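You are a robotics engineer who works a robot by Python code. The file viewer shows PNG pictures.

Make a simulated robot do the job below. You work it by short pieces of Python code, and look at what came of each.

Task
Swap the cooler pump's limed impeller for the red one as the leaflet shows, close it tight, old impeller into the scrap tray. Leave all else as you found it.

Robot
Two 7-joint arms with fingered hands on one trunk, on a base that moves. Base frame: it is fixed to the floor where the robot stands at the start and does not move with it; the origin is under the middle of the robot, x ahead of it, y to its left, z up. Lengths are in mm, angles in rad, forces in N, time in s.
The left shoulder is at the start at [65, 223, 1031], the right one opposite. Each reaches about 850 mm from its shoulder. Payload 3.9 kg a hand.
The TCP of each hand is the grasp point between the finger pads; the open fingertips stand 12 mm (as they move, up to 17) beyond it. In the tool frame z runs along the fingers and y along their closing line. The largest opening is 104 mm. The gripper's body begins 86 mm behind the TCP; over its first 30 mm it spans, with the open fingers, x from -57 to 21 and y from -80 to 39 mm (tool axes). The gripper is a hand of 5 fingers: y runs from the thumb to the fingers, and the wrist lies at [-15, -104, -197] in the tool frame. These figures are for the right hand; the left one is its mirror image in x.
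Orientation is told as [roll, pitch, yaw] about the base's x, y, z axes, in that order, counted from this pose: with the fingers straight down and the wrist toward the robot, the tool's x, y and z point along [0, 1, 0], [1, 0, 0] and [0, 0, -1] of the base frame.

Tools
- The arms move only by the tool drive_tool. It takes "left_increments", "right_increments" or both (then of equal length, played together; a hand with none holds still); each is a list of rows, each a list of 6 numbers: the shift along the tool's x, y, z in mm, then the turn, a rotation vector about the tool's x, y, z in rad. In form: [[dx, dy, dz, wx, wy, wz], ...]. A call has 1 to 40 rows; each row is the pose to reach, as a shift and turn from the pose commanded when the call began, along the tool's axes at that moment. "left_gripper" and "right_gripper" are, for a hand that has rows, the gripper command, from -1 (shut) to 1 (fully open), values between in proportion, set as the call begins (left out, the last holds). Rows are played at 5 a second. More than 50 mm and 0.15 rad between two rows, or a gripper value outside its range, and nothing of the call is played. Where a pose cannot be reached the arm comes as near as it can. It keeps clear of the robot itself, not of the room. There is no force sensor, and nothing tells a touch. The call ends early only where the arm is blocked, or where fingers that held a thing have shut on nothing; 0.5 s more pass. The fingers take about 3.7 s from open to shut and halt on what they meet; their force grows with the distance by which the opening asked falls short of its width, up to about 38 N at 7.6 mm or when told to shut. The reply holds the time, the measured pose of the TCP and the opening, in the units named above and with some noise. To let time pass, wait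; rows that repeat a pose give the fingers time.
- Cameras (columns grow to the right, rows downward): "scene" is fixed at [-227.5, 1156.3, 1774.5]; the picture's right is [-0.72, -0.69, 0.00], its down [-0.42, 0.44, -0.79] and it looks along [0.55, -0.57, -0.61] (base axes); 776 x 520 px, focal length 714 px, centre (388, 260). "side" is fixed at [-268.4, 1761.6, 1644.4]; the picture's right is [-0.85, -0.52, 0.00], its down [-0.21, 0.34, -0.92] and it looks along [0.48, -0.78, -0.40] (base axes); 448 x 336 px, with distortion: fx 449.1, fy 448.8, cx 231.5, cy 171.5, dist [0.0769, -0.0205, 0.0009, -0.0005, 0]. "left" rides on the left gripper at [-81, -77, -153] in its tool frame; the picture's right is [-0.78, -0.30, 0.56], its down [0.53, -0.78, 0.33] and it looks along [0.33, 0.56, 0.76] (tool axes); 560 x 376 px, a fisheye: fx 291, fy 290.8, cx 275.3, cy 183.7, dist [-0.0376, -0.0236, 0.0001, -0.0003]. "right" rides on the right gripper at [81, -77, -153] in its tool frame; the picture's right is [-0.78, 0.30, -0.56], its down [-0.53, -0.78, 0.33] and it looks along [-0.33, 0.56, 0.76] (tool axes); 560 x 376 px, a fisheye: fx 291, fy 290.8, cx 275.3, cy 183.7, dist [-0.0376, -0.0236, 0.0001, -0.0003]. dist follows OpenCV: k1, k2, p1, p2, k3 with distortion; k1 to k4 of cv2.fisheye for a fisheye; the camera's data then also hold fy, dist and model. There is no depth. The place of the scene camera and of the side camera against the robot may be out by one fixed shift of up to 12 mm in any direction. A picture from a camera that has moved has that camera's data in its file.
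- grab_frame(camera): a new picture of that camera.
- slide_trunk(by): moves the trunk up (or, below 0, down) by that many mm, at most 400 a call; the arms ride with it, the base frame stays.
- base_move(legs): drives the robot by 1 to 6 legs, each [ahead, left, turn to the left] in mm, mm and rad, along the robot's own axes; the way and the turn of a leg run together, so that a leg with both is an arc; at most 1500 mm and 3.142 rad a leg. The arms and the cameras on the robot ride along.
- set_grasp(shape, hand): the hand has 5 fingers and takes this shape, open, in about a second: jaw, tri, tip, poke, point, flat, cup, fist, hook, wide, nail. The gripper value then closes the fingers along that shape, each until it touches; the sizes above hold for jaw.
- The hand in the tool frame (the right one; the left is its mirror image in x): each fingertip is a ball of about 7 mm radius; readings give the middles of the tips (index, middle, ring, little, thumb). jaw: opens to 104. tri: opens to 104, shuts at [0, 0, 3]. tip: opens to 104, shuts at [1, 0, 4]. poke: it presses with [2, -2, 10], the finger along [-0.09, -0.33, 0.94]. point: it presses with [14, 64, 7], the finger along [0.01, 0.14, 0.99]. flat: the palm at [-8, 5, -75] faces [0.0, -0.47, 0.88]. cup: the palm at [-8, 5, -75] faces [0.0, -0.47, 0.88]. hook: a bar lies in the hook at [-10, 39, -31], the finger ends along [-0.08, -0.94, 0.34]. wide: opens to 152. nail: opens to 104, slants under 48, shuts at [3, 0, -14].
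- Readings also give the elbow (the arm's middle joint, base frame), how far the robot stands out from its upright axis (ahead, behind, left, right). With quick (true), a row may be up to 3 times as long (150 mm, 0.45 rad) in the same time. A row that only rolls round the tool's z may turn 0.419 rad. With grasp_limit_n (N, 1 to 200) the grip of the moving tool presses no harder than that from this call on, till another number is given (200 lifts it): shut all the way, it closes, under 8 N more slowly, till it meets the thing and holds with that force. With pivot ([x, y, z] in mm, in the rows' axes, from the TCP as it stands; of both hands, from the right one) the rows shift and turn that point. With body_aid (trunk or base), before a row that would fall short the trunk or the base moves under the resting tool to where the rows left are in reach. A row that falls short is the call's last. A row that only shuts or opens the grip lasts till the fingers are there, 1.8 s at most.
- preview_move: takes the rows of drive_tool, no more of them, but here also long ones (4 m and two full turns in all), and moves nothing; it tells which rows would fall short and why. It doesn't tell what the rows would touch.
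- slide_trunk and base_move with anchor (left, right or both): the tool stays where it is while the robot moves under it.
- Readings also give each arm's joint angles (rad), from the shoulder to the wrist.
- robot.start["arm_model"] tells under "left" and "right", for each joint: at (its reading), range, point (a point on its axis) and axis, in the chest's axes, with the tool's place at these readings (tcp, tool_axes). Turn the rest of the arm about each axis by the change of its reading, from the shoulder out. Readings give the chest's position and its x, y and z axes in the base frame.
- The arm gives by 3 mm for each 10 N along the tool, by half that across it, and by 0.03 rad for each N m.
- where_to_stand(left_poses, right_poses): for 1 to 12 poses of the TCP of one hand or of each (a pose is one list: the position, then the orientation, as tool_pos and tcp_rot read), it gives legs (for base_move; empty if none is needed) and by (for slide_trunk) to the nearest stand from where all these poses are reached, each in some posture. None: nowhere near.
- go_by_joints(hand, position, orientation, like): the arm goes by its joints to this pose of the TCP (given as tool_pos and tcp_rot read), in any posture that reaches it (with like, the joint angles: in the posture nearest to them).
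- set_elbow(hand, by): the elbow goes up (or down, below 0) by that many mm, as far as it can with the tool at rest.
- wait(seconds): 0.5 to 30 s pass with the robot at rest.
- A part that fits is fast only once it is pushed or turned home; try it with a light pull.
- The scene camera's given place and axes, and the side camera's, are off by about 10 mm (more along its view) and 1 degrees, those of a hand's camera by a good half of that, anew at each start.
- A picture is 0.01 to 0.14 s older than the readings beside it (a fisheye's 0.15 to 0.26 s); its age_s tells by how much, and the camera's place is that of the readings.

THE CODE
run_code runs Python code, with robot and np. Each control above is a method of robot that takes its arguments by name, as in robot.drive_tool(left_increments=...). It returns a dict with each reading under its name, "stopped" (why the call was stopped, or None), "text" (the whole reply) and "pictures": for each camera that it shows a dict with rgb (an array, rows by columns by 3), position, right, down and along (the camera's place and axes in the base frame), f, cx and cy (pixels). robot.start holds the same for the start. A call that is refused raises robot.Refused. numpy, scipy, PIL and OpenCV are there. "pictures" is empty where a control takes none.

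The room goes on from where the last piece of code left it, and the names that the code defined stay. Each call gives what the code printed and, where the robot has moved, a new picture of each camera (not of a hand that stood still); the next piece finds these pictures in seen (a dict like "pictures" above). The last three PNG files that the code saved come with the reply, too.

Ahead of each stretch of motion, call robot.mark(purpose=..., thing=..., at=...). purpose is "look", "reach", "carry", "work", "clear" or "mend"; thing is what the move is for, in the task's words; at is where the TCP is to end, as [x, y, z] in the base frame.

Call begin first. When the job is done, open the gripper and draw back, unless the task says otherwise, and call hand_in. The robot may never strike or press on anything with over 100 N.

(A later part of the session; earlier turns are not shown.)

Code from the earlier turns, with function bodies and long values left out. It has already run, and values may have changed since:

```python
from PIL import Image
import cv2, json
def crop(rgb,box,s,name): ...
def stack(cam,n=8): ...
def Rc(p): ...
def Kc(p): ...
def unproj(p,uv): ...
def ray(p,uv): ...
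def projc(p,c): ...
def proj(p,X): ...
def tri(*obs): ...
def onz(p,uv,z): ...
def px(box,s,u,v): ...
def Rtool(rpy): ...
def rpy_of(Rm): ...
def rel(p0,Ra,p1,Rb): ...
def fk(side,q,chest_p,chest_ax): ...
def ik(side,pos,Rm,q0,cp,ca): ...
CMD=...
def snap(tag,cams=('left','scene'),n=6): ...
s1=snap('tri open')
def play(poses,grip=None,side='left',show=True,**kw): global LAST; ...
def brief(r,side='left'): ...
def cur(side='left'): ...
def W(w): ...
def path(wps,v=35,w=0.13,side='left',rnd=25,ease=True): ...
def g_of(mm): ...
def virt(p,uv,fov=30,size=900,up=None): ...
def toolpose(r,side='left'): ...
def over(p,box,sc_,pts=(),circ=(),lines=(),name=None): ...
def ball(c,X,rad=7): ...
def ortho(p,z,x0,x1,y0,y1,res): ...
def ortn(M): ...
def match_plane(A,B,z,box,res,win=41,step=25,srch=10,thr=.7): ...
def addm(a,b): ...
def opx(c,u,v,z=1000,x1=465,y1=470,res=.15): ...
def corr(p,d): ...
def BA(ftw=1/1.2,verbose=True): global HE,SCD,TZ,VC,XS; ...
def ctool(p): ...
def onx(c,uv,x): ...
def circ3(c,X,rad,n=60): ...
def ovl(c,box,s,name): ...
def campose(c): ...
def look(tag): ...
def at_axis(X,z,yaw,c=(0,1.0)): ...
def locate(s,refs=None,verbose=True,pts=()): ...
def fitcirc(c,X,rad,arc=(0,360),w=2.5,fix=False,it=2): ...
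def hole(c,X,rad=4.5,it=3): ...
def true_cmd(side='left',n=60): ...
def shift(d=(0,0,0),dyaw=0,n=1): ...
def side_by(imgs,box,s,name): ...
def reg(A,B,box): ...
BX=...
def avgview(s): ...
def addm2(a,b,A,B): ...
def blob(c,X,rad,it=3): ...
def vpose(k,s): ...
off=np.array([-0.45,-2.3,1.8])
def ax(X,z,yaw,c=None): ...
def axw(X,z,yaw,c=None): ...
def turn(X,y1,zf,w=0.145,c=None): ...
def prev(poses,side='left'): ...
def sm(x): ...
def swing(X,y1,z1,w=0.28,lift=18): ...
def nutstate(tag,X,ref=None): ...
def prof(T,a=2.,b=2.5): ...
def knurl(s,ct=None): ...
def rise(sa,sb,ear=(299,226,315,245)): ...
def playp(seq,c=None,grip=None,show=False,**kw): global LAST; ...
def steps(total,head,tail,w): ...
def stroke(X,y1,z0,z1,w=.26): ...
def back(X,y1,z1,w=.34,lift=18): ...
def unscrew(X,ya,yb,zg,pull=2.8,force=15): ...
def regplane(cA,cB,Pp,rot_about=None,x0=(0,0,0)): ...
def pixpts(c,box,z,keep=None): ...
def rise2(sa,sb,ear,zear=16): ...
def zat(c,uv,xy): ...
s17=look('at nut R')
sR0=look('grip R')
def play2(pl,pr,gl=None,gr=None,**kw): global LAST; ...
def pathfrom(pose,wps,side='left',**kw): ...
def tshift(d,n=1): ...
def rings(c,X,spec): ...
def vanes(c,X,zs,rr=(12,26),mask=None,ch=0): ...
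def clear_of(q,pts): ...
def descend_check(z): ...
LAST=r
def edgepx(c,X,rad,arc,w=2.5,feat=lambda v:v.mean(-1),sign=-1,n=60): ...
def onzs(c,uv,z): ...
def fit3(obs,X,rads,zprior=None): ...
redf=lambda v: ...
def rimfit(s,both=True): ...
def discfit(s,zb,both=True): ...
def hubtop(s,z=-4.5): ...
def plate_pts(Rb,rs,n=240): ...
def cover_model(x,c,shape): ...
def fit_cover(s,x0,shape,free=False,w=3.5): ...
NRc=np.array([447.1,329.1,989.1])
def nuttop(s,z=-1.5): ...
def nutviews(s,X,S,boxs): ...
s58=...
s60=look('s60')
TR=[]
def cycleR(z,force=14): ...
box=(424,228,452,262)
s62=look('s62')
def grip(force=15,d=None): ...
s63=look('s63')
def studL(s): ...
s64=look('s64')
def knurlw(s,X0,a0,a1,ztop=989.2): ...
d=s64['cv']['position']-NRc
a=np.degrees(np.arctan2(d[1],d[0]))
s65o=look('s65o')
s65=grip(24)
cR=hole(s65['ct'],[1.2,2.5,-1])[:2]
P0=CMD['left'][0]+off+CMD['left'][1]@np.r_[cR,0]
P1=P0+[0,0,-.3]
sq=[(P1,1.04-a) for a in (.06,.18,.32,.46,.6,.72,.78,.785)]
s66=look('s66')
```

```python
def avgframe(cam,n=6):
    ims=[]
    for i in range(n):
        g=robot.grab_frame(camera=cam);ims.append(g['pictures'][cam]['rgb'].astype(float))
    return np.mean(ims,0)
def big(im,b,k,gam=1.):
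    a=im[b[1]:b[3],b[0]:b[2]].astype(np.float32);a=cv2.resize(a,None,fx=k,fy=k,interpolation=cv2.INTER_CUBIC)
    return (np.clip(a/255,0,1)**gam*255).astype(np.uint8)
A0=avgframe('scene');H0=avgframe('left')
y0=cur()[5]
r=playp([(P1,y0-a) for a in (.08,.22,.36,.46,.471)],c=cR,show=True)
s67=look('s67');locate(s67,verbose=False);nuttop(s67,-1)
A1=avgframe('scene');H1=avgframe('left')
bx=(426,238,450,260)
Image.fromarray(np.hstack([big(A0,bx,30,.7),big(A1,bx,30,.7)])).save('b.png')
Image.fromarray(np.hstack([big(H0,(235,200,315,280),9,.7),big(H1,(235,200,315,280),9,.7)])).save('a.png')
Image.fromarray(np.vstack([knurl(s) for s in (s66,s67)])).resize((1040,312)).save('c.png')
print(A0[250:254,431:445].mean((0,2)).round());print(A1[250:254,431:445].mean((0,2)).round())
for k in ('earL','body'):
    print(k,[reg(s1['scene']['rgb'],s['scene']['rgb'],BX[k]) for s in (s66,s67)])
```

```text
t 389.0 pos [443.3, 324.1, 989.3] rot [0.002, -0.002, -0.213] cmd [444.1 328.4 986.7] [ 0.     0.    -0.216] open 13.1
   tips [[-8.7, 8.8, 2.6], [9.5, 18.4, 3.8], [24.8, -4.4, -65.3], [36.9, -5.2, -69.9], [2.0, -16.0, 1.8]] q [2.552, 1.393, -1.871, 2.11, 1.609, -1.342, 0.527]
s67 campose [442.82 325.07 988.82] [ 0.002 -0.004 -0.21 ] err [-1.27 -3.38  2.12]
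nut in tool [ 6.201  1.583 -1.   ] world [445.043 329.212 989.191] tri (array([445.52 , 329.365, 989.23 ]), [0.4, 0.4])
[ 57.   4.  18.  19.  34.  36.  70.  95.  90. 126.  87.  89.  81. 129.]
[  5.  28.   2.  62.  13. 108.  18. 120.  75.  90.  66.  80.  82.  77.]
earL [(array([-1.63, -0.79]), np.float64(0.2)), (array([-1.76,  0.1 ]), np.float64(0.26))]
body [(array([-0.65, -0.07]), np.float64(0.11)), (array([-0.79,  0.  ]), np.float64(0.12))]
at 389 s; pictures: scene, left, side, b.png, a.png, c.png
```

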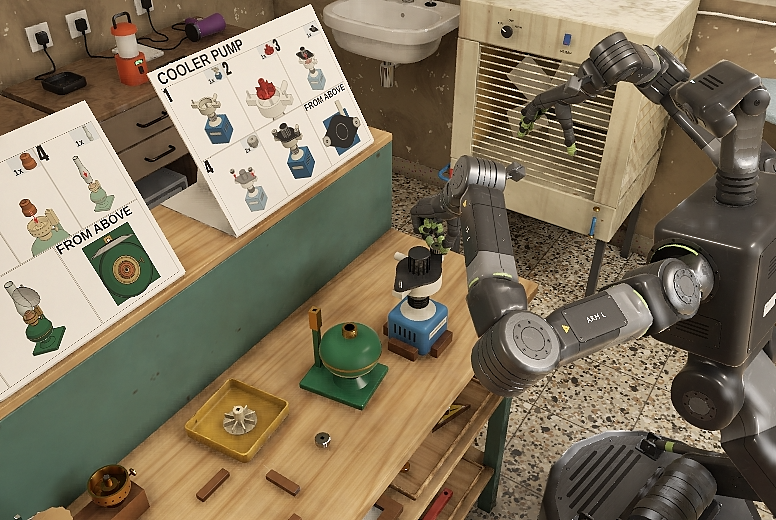

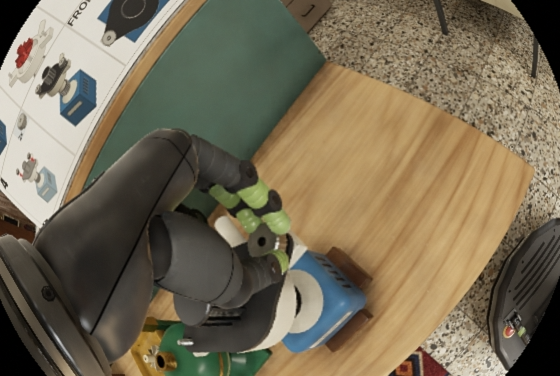

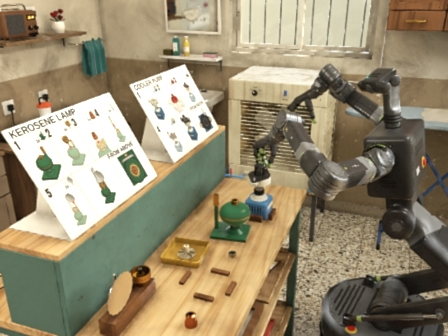

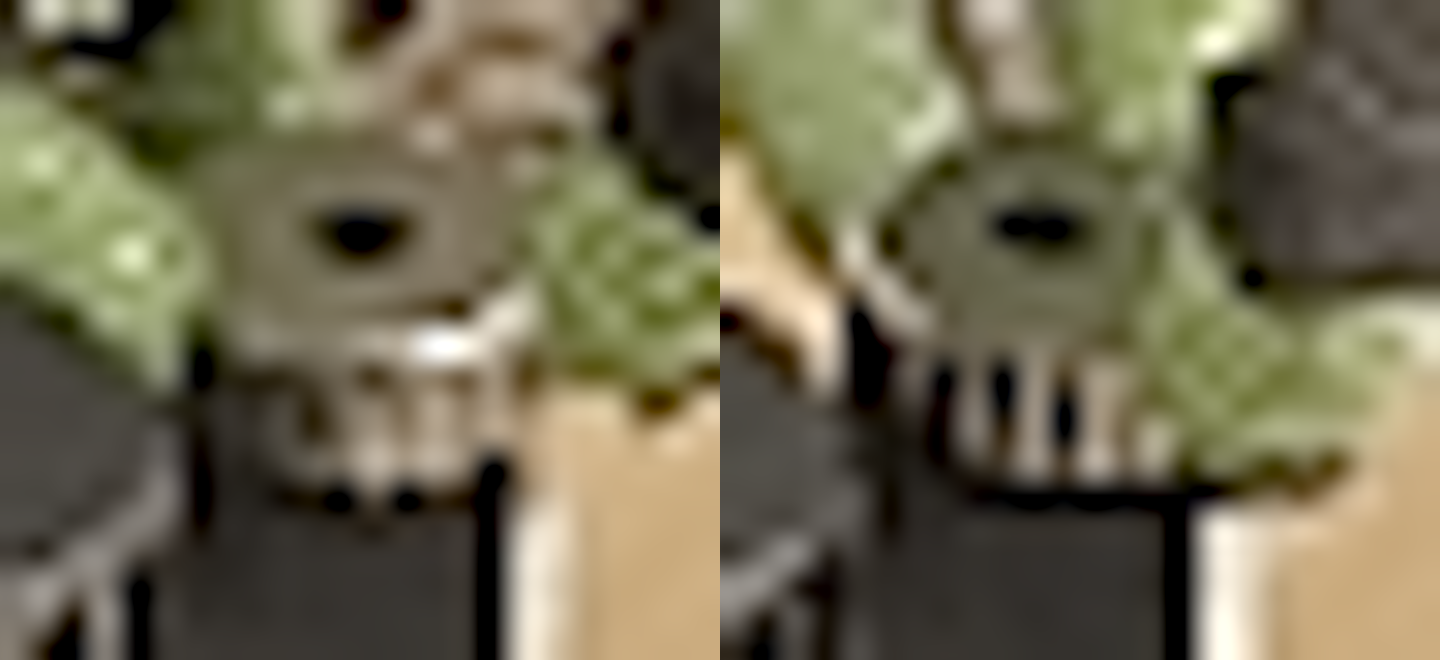

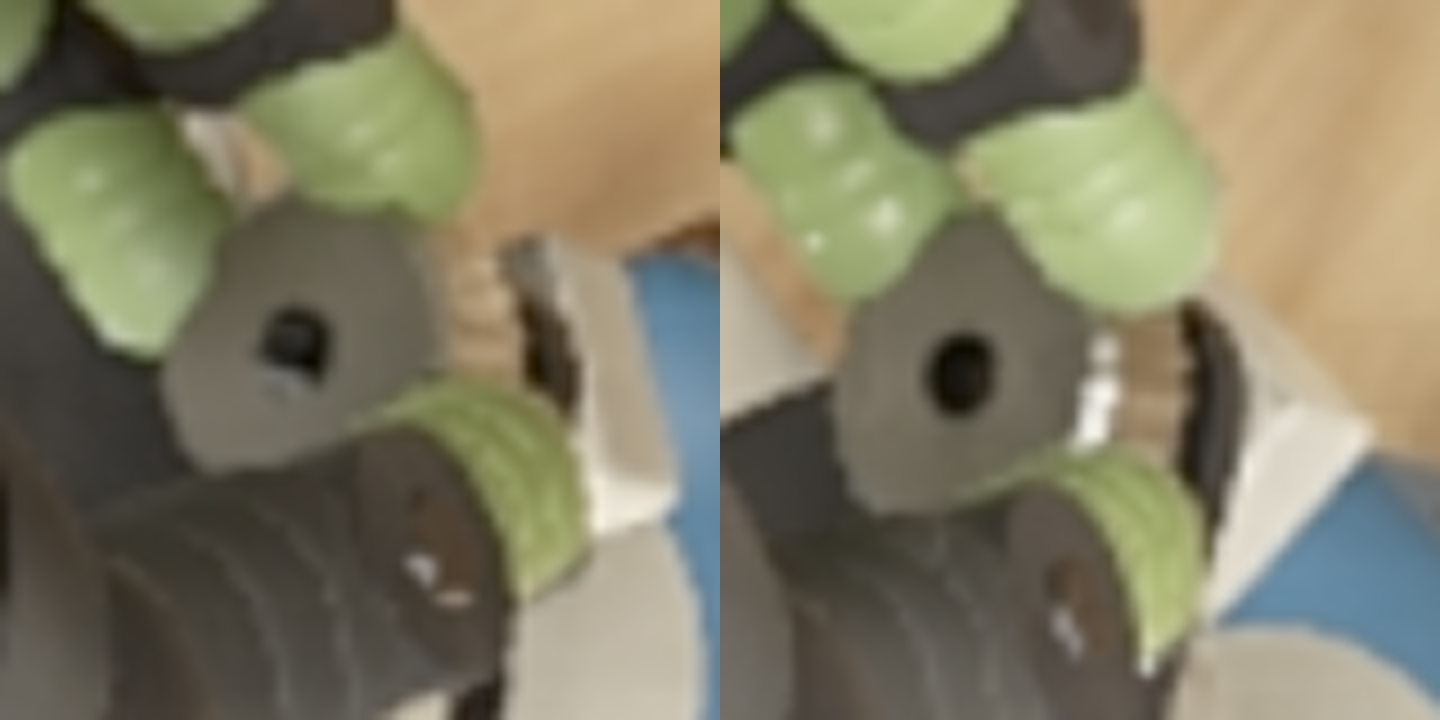

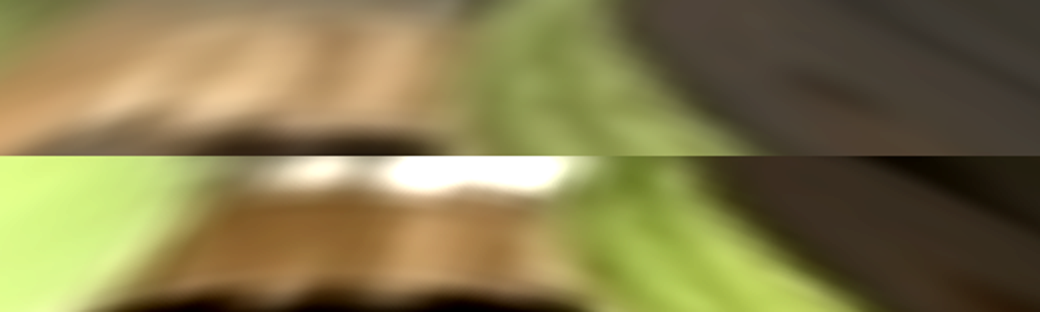

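```python
NR2=np.array([446.3,328.3,989.]);yA=cur()[5]
pA=ax(NR2,988.8,yA)
play([pA],grip=g_of(35),show=False)
s68=look('s68');locate(s68,verbose=False);nuttop(s68,-.5);A0=avgframe('scene');H0=avgframe('left')
Image.fromarray(np.hstack([big(H0,(235,200,315,280),9,.7),big(A0,(426,238,450,262),30,.7)])).save('a.png')
```

```text
s68 campose [444.56 325.61 990.44] [ 0.    -0.003 -0.22 ] err [ 0.61 -4.38  3.44]
nut in tool [ 7.122  1.292 -0.5  ] world [445.318 332.56  990.25 ] tri (array([442.971, 331.105, 992.686]), [0.7, 0.7])
at 390 s; pictures: scene, left, side, a.png
```

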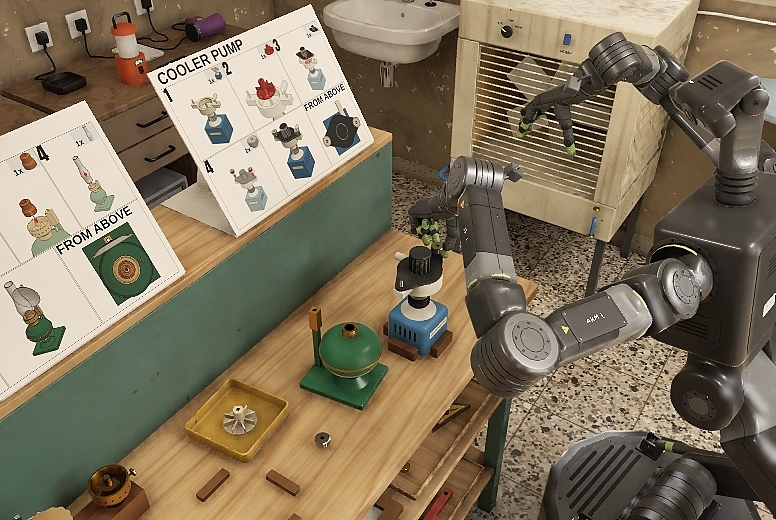

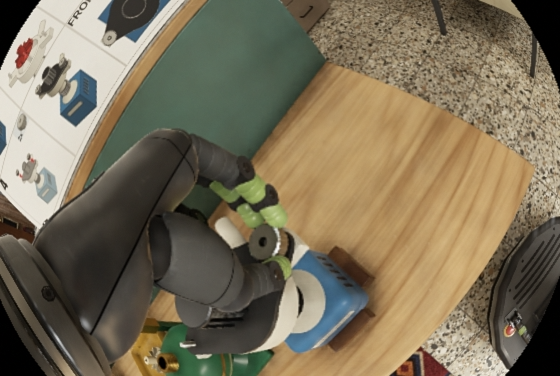

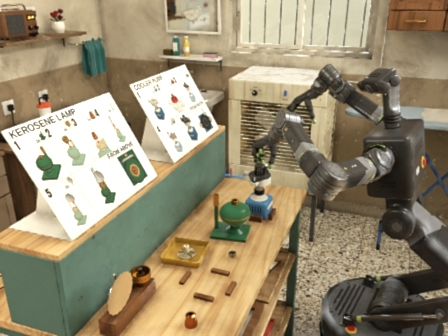

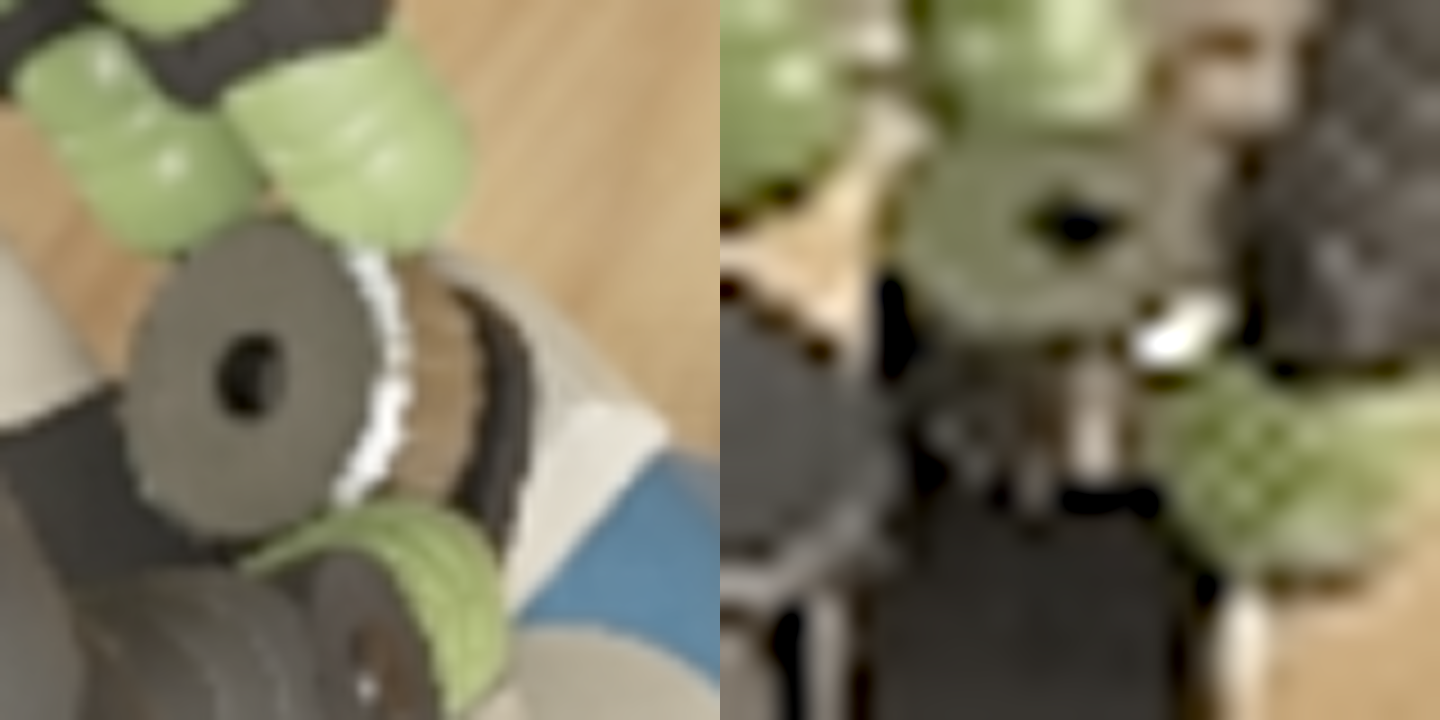

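```python
g=robot.grab_frame(camera='left');print({k:g[k] for k in g if k not in('pictures','text')})
s69=look('s69');locate(s69);nuttop(s69,-.5);A0=avgframe('scene');H0=avgframe('left')
Image.fromarray(np.hstack([big(H0,(235,200,315,280),9,.7),big(A0,(426,238,450,262),30,.7)])).save('a.png')
Image.fromarray(np.hstack([over(s['sc'],(380,215,470,365),6) for s in [s65o,s67,s69]])).save('b.png')
for k in ('earL','body'):
    print(k,[reg(s1['scene']['rgb'],s['scene']['rgb'],BX[k]) for s in (s67,s68,s69)])
print(LAST['text'])
```

```text
{'stopped': None, 'taken': ''}
s69 campose [444.96 328.92 987.89] [ 0.001 -0.003 -0.217] err [ 1.   -1.06  0.89]
n floor 346 table 248 med 0.1 vis pose [443.   326.29 988.91] [ 0.001 -0.002 -0.219] vis-cmd [-0.95 -3.7   1.91] vis-campose [-1.95 -2.63  1.03]
nut in tool [ 5.91   1.426 -0.5  ] world [445.682 331.746 989.423] tri (array([443.438, 330.323, 991.982]), [0.6, 0.6])
earL [(array([-1.76,  0.1 ]), np.float64(0.26)), (array([-0.99, -0.66]), np.float64(0.2)), (array([-0.87, -0.65]), np.float64(0.2))]
body [(array([-0.79,  0.  ]), np.float64(0.12)), (array([-0.58, -0.1 ]), np.float64(0.11)), (array([-0.57, -0.12]), np.float64(0.11))]
t: 389.7
left_tool_pos: [443.5, 327.7, 990.4]
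left_tcp_rot: [0.0, -0.004, -0.218]
left_opening: 18.2
left_shape: tri
left_fingertips: [[-8.6, 10.8, 3.9], [7.8, 19.7, 3.8], [24.8, -4.4, -65.3], [36.9, -5.2, -69.9], [0.9, -17.4, 2.9]]
left_joint angles: [2.552, 1.395, -1.869, 2.101, 1.618, -1.342, 0.511]
left_elbow: [120.3, 539.5, 1081.8]
right_tool_pos: [437.6, 11.9, 1088.2]
right_tcp_rot: [-0.001, 0.004, 0.001]
right_opening: 103.8
right_shape: jaw
right_fingertips: [[6.2, 57.7, 3.2], [-11.2, 58.9, 4.5], [-27.5, 58.8, -0.1], [-43.1, 56.8, -19.4], [0.5, -59.7, 2.1]]
right_joint angles: [2.164, 0.229, -1.147, 1.775, -1.745, 1.972, -1.684]
right_elbow: [360.1, -278.0, 1165.7]
left joints allow a turn about the tool's z of: [3.142, -2.618]
trunk travel left (down, up): [-158.0, 234.0]
robot x, y, heading: [1.7, 0.1, 0.0]
stands out: [513.0, 430.0, 613.0, 344.0]
chest position: [27.8, 0.7, 1038.0]
chest axes: [[0.981, -0.0002, -0.1941], [0.0001, 1.0, -0.0009], [0.1941, 0.0009, 0.981]]
at 390 s; pictures: a.png, b.png
```

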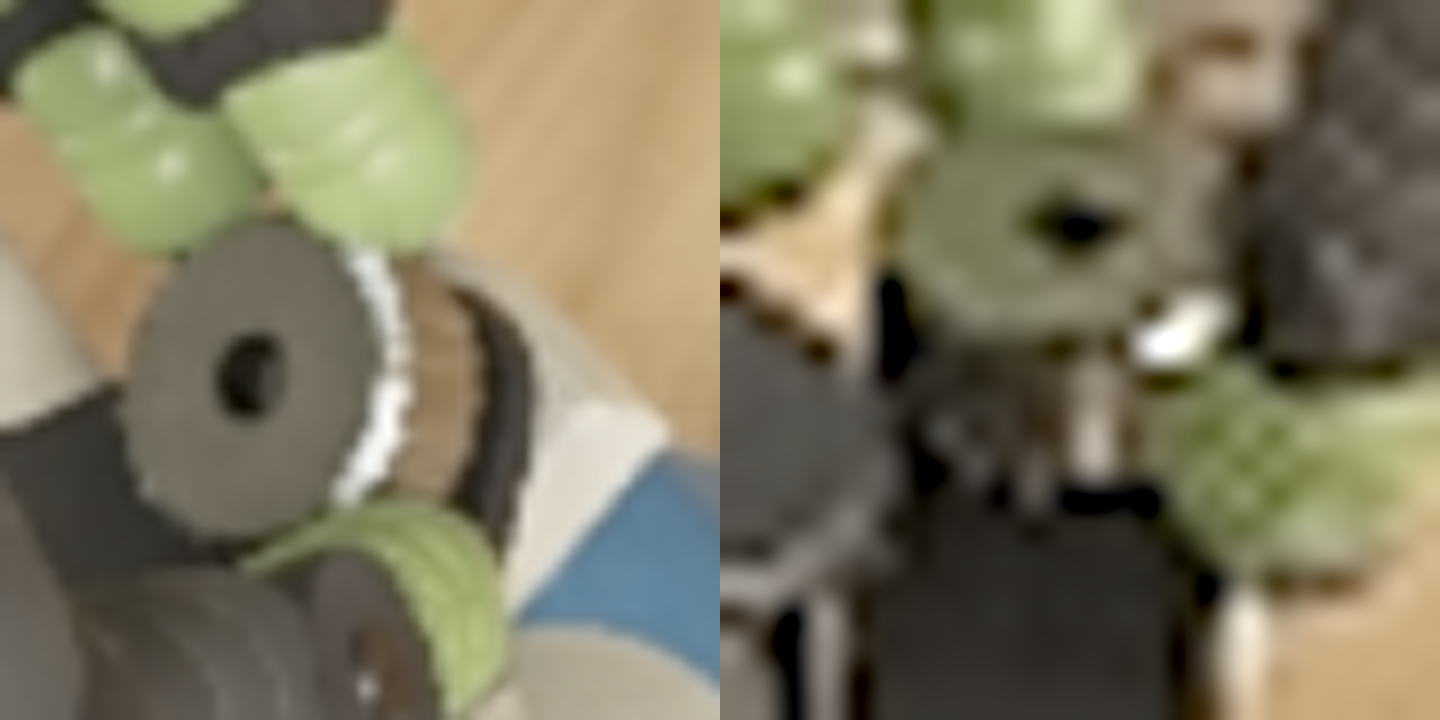

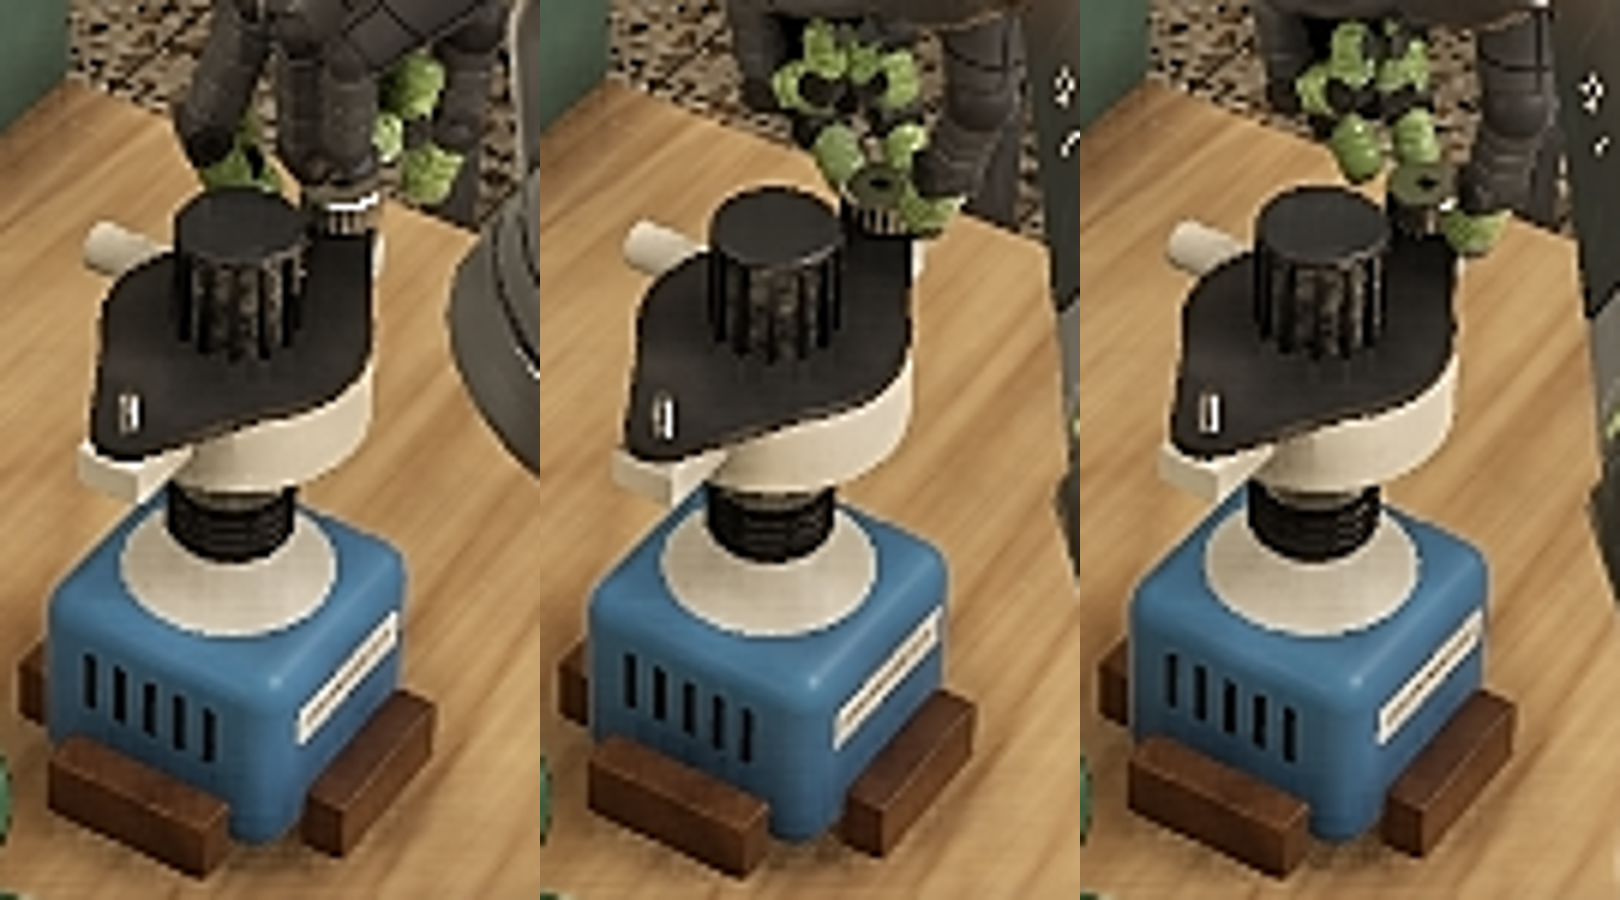

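```python
r=play(shift(),grip=g_of(35),show=True)
s69=look('s69');locate(s69);nuttop(s69,-.5);A0=avgframe('scene');H0=avgframe('left')
Image.fromarray(np.hstack([big(H0,(235,200,315,280),9,.7),big(A0,(426,238,450,262),30,.7)])).save('a.png')
```

```text
t 390.7 pos [443.2, 328.5, 988.8] rot [0.003, 0.001, -0.214] cmd [444. 330. 987.] [ 0.     0.    -0.216] open 35.3
   tips [[-7.9, 24.0, 3.7], [7.4, 23.5, 4.2], [25.0, -5.7, -56.4], [35.9, -7.8, -63.0], [0.0, -25.7, 2.9]] q [2.552, 1.395, -1.869, 2.1, 1.616, -1.346, 0.511]
s69 campose [445.13 328.13 988.7 ] [ 0.001 -0.004 -0.214] err [ 1.17 -1.86  1.7 ]
n floor 345 table 249 med 0.09 vis pose [443.29 328.05 988.44] [ 0.002 -0.    -0.215] vis-cmd [-0.66 -1.93  1.44] vis-campose [-1.83 -0.07 -0.25]
nut in tool [-0.001  1.621 -0.5  ] world [444.876 327.707 988.943] tri (array([444.944, 327.669, 989.196]), [0.2, 0.2])
at 391 s; pictures: scene, left, side, a.png
```

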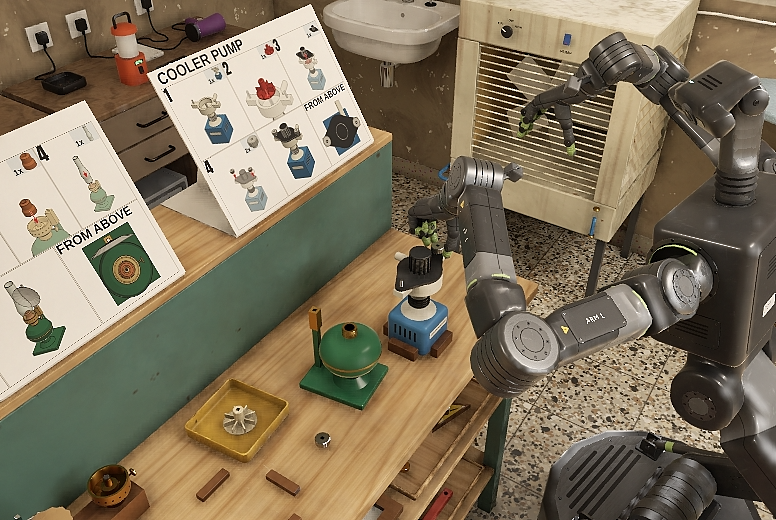

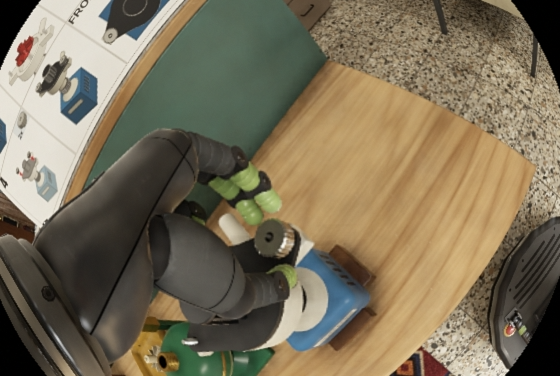

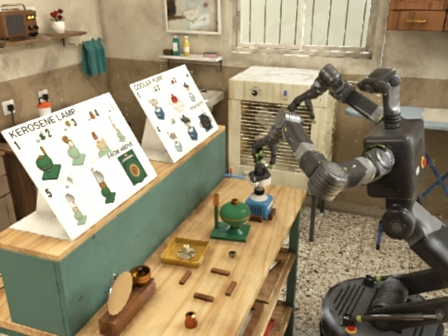

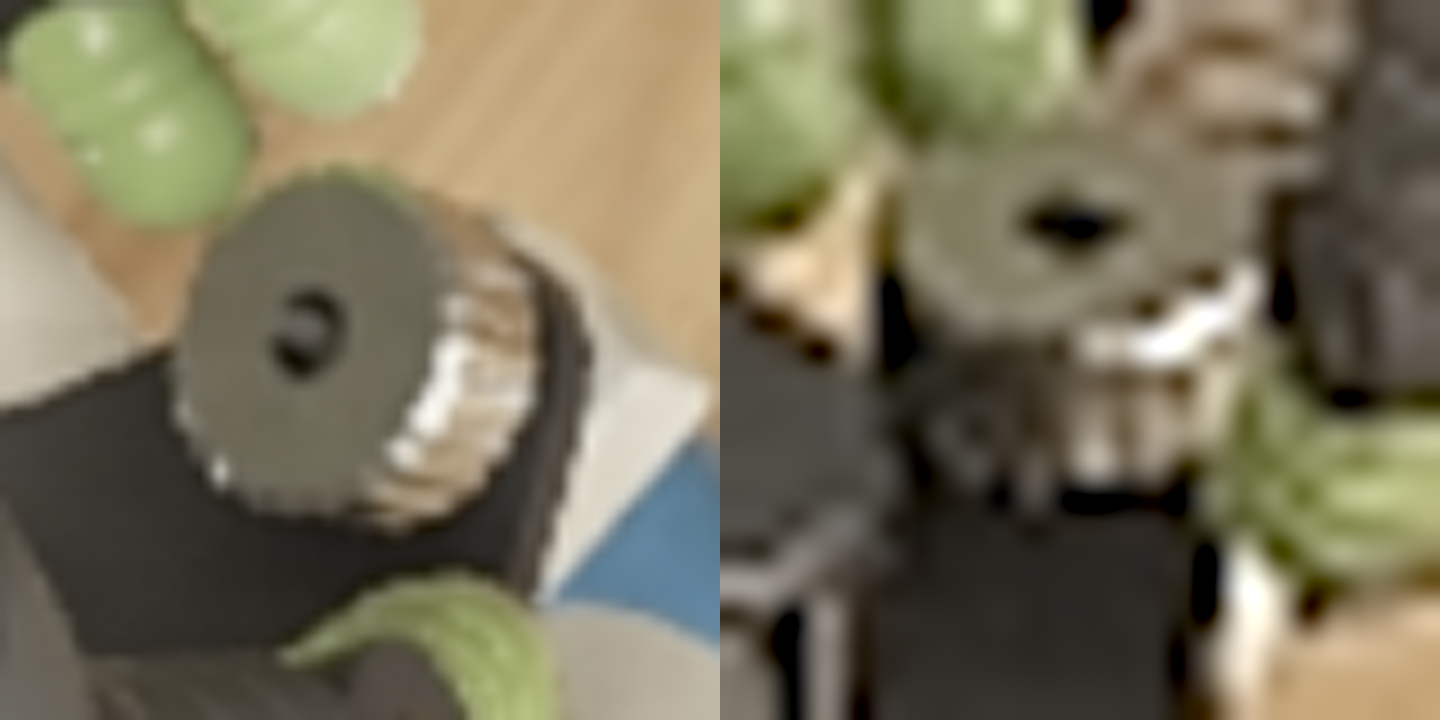

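```python
cR=np.array([0.,1.7]);P0=CMD['left'][0]+off+CMD['left'][1]@np.r_[cR,0];print(P0)
playp([(P0,yA+a) for a in (.1,.3,.55,.72,.785)],c=cR)
s70=grip(24);nuttop(s70,-1)
r=playp([(P0,yA+.785-a) for a in (.06,.18,.32,.46,.6,.72,.78,.785)],c=cR,show=True)
s71=look('s71');locate(s71,verbose=False);nuttop(s71,-1)
r=play(shift(),grip=g_of(35),show=True)
s72=look('s72');locate(s72,verbose=False);nuttop(s72,-.5);A1=avgframe('scene');H1=avgframe('left')
Image.fromarray(np.hstack([big(H0,(235,200,315,280),9,.7),big(H1,(235,200,315,280),9,.7)])).save('a.png')
Image.fromarray(np.hstack([big(A0,(426,238,450,262),30,.7),big(A1,(426,238,450,262),30,.7)])).save('b.png')
Image.fromarray(np.vstack([knurl(s) for s in (s69,s71,s72)])).resize((1040,468)).save('c.png')
```

```text
[445.164 327.321 988.8  ]
grip campose [444.42 327.21 988.36] [ 0.003 -0.003  0.565] err [ 0.24 -1.49  1.36]
  pv [443.6   327.573 988.23 ] open 17.7 nut in tool [-0.998  1.445 -1.   ] [[-8.8, 16.3, 4.8], [8.0, 16.0, 3.4]] [0.0, -15.8, 3.2]
nut in tool [-0.998  1.445 -1.   ] world [445.355 327.5   989.23 ] tri (array([445.253, 327.52 , 989.092]), [0.1, 0.1])
t 395.7 pos [443.3, 330.5, 987.1] rot [-0.002, 0.0, -0.206] cmd [444. 330. 987.] [ 0.     0.    -0.216] open 15.7
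   tips [[-8.8, 18.7, 3.9], [11.1, 9.7, 3.3], [24.9, -4.1, -65.5], [36.6, -6.7, -70.7], [-7.2, -13.2, 1.3]] q [2.499, 1.4, -1.813, 2.105, 1.604, -1.358, 0.524]
s71 campose [444.07 330.15 986.67] [ 0.001 -0.003 -0.205] err [ 0.11  0.16 -0.33]
nut in tool [-2.331  3.153 -1.   ] world [445.427 326.663 988.266] tri (array([445.427, 326.489, 989.035]), [0.4, 0.4])
t 397.3 pos [444.0, 329.3, 988.9] rot [-0.003, 0.002, -0.215] cmd [444. 330. 987.] [ 0.     0.    -0.216] open 36.5
   tips [[-8.9, 25.6, 4.1], [8.2, 24.3, 4.6], [25.1, -6.5, -57.5], [37.1, -8.2, -62.9], [0.2, -24.5, 2.7]] q [2.498, 1.4, -1.812, 2.1, 1.613, -1.356, 0.511]
s72 campose [444.01 327.25 988.63] [-0.001 -0.    -0.215] err [ 0.06 -2.73  1.63]
nut in tool [ 0.274  1.036 -0.5  ] world [444.321 328.105 988.516] tri (array([444.172, 327.909, 989.139]), [0.2, 0.2])
at 397 s; pictures: scene, side, a.png, b.png, c.png
```

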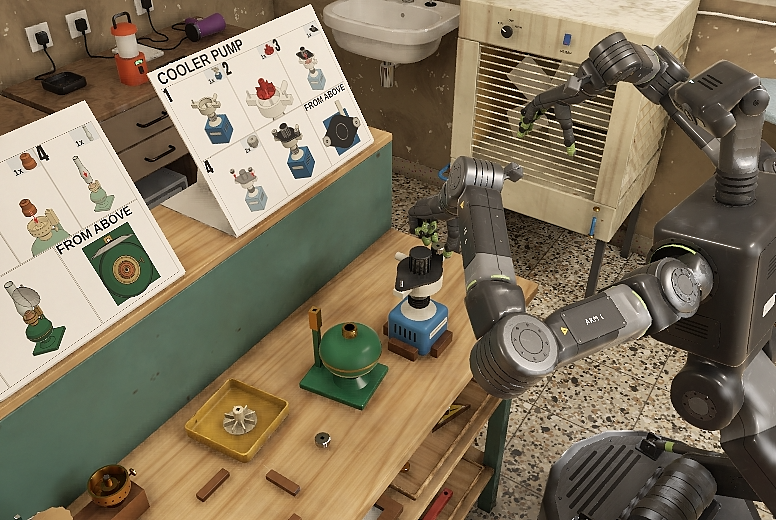

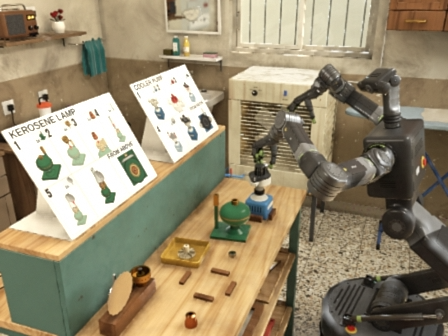

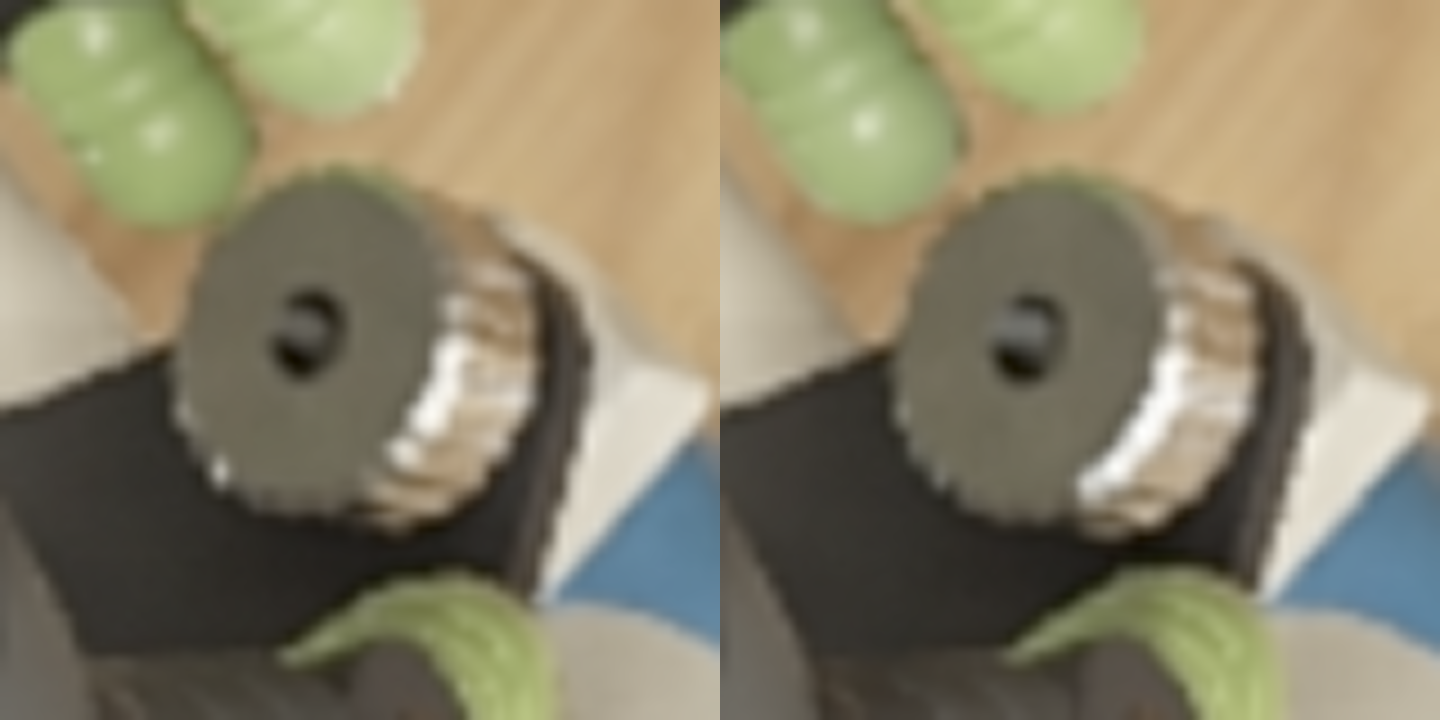

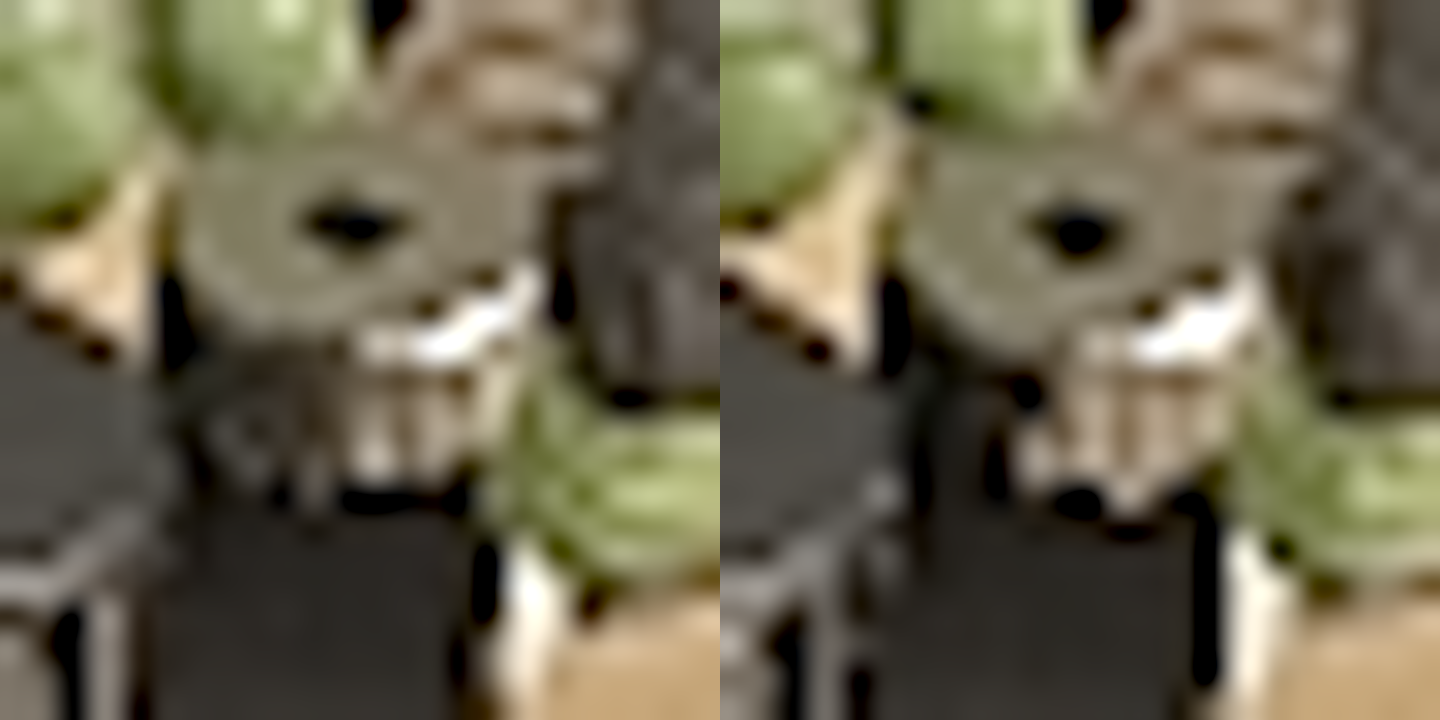

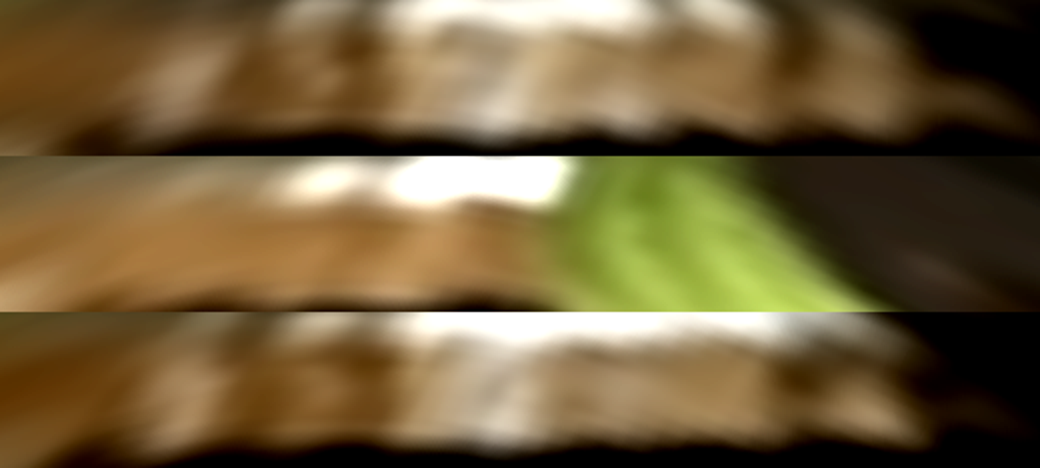

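```python
c0=cur()
wp=[[c0[0],c0[1],1042,c0[5]+.05],[385,560,1035,.15],[374.7,691.9,960,.3],[374.7,691.9,830,.3]]
ps=path(wp,v=42,rnd=45)
ps=ps[:-1]+[(np.array([374.7,691.9,zz]),Rtool([0,0,.3])) for zz in (829,819,815,814.6)]
for p,Rm in ps: print(p.round(1),rpy_of(Rm)[2].round(2))
prev(ps)
print(reg(s58['scene']['rgb'],s72['scene']['rgb'],(312,430,334,450)))
```

```text
[ 444.   330.  1003.7] -0.2
[ 441.5  339.4 1033.8] -0.16
[ 431.5  378.7 1040.5] -0.1
[ 421.1  419.1 1039.3] -0.04
[ 410.7  459.6 1038.1] 0.01
[ 400.4  500.  1036.8] 0.07
[ 390.6  540.4 1033.9] 0.12
[ 383.9  579.9 1022.3] 0.17
[ 380.6  616.6 1002.8] 0.21
[377.8 652.8 982.2] 0.26
[375.4 682.4 953.6] 0.29
[374.7 691.9 913.5] 0.3
[374.7 691.9 871.8] 0.3
[374.7 691.9 843.9] 0.3
[374.7 691.9 829. ] 0.3
[374.7 691.9 819. ] 0.3
[374.7 691.9 815. ] 0.3
[374.7 691.9 814.6] 0.3
(array([-0.  , -0.01]), np.float64(0.13))
at 397 s; pictures: scene, side
```

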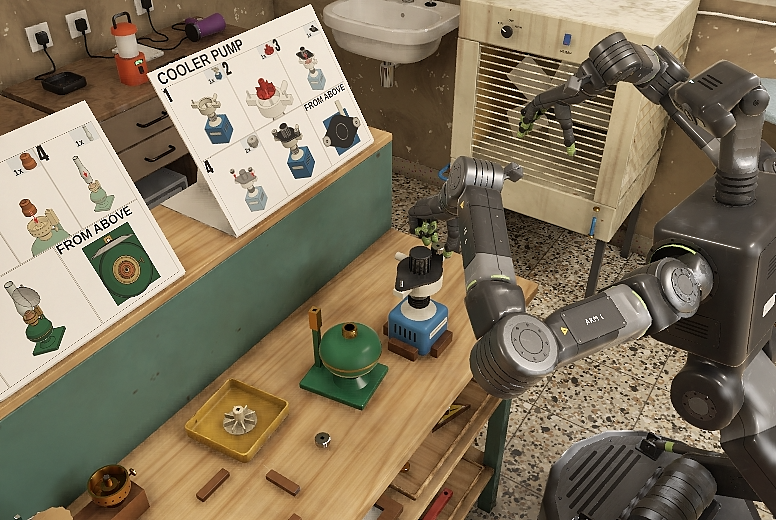

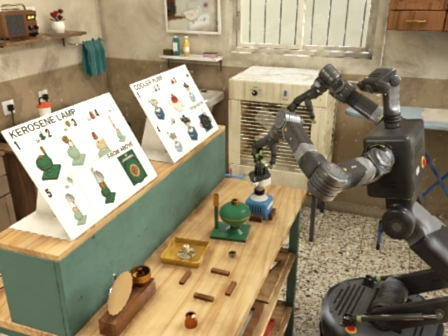

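```python
ps[1]=(np.array([443,334,1036.]),ps[1][1]);ps[2]=(np.array([432,377,1044.]),ps[2][1])
pr_=prev(ps);print(pr_['text'] if isinstance(pr_,dict) else pr_)
```

```text
every row is in reach
at 397 s; pictures: scene, side
```

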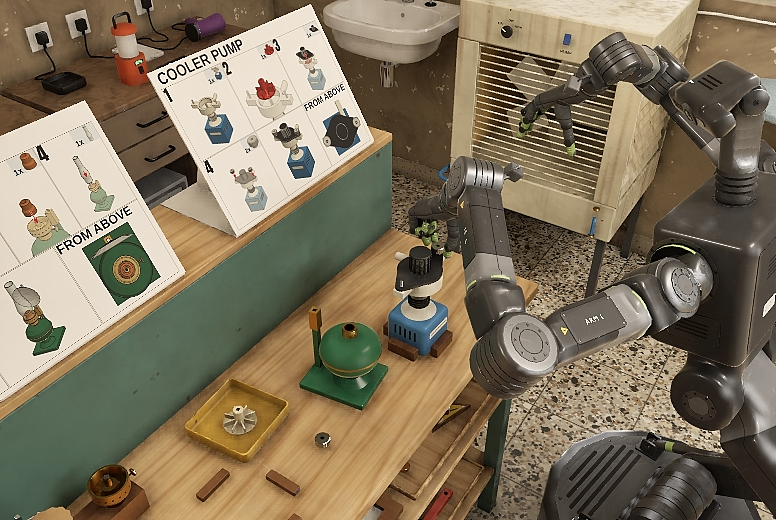

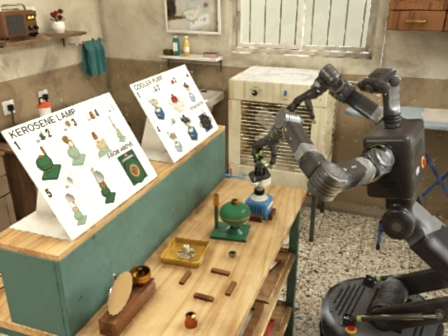

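```python
robot.mark(purpose="reach",thing="second knurled nut of the pump cover",at=[374.7,691.9,814.6])
r=play(ps,grip=g_of(40))
s73=look('s73');locate(s73);X=nuttop(s73,-1.5)
Image.fromarray(np.hstack([over(s73['ct'],(225,185,335,295),7),over(s73['sc'],(300,415,345,460),770/45)[:770]])).save('a.png')
```

```text
t 401.3 pos [374.4, 690.7, 815.0] rot [-0.005, 0.001, 0.295] cmd [374.7 691.9 814.6] [0.  0.  0.3] open 40.1
   tips [[-9.2, 27.0, 3.8], [8.6, 27.4, 3.5], [24.9, -7.1, -55.1], [35.6, -9.5, -61.8], [-0.4, -27.8, 3.6]] q [2.442, 1.902, -2.023, 1.473, 1.417, -1.098, -0.113]
s73 campose [374.94 689.13 815.48] [-0.005 -0.002  0.296] err [ 0.24 -2.77  0.88]
n floor 0 table 20 med 0.61 vis pose [376.5  691.35 816.76] [-0.003 -0.002  0.299] vis-cmd [ 1.8  -0.55  2.16] vis-campose [1.57 2.22 1.27]
nut in tool [ 0.189  0.231 -1.5  ] world [376.666 691.598 818.256] tri (array([376.423, 691.314, 818.56 ]), [0.1, 0.1])
at 401 s; pictures: scene, left, side, a.png
```

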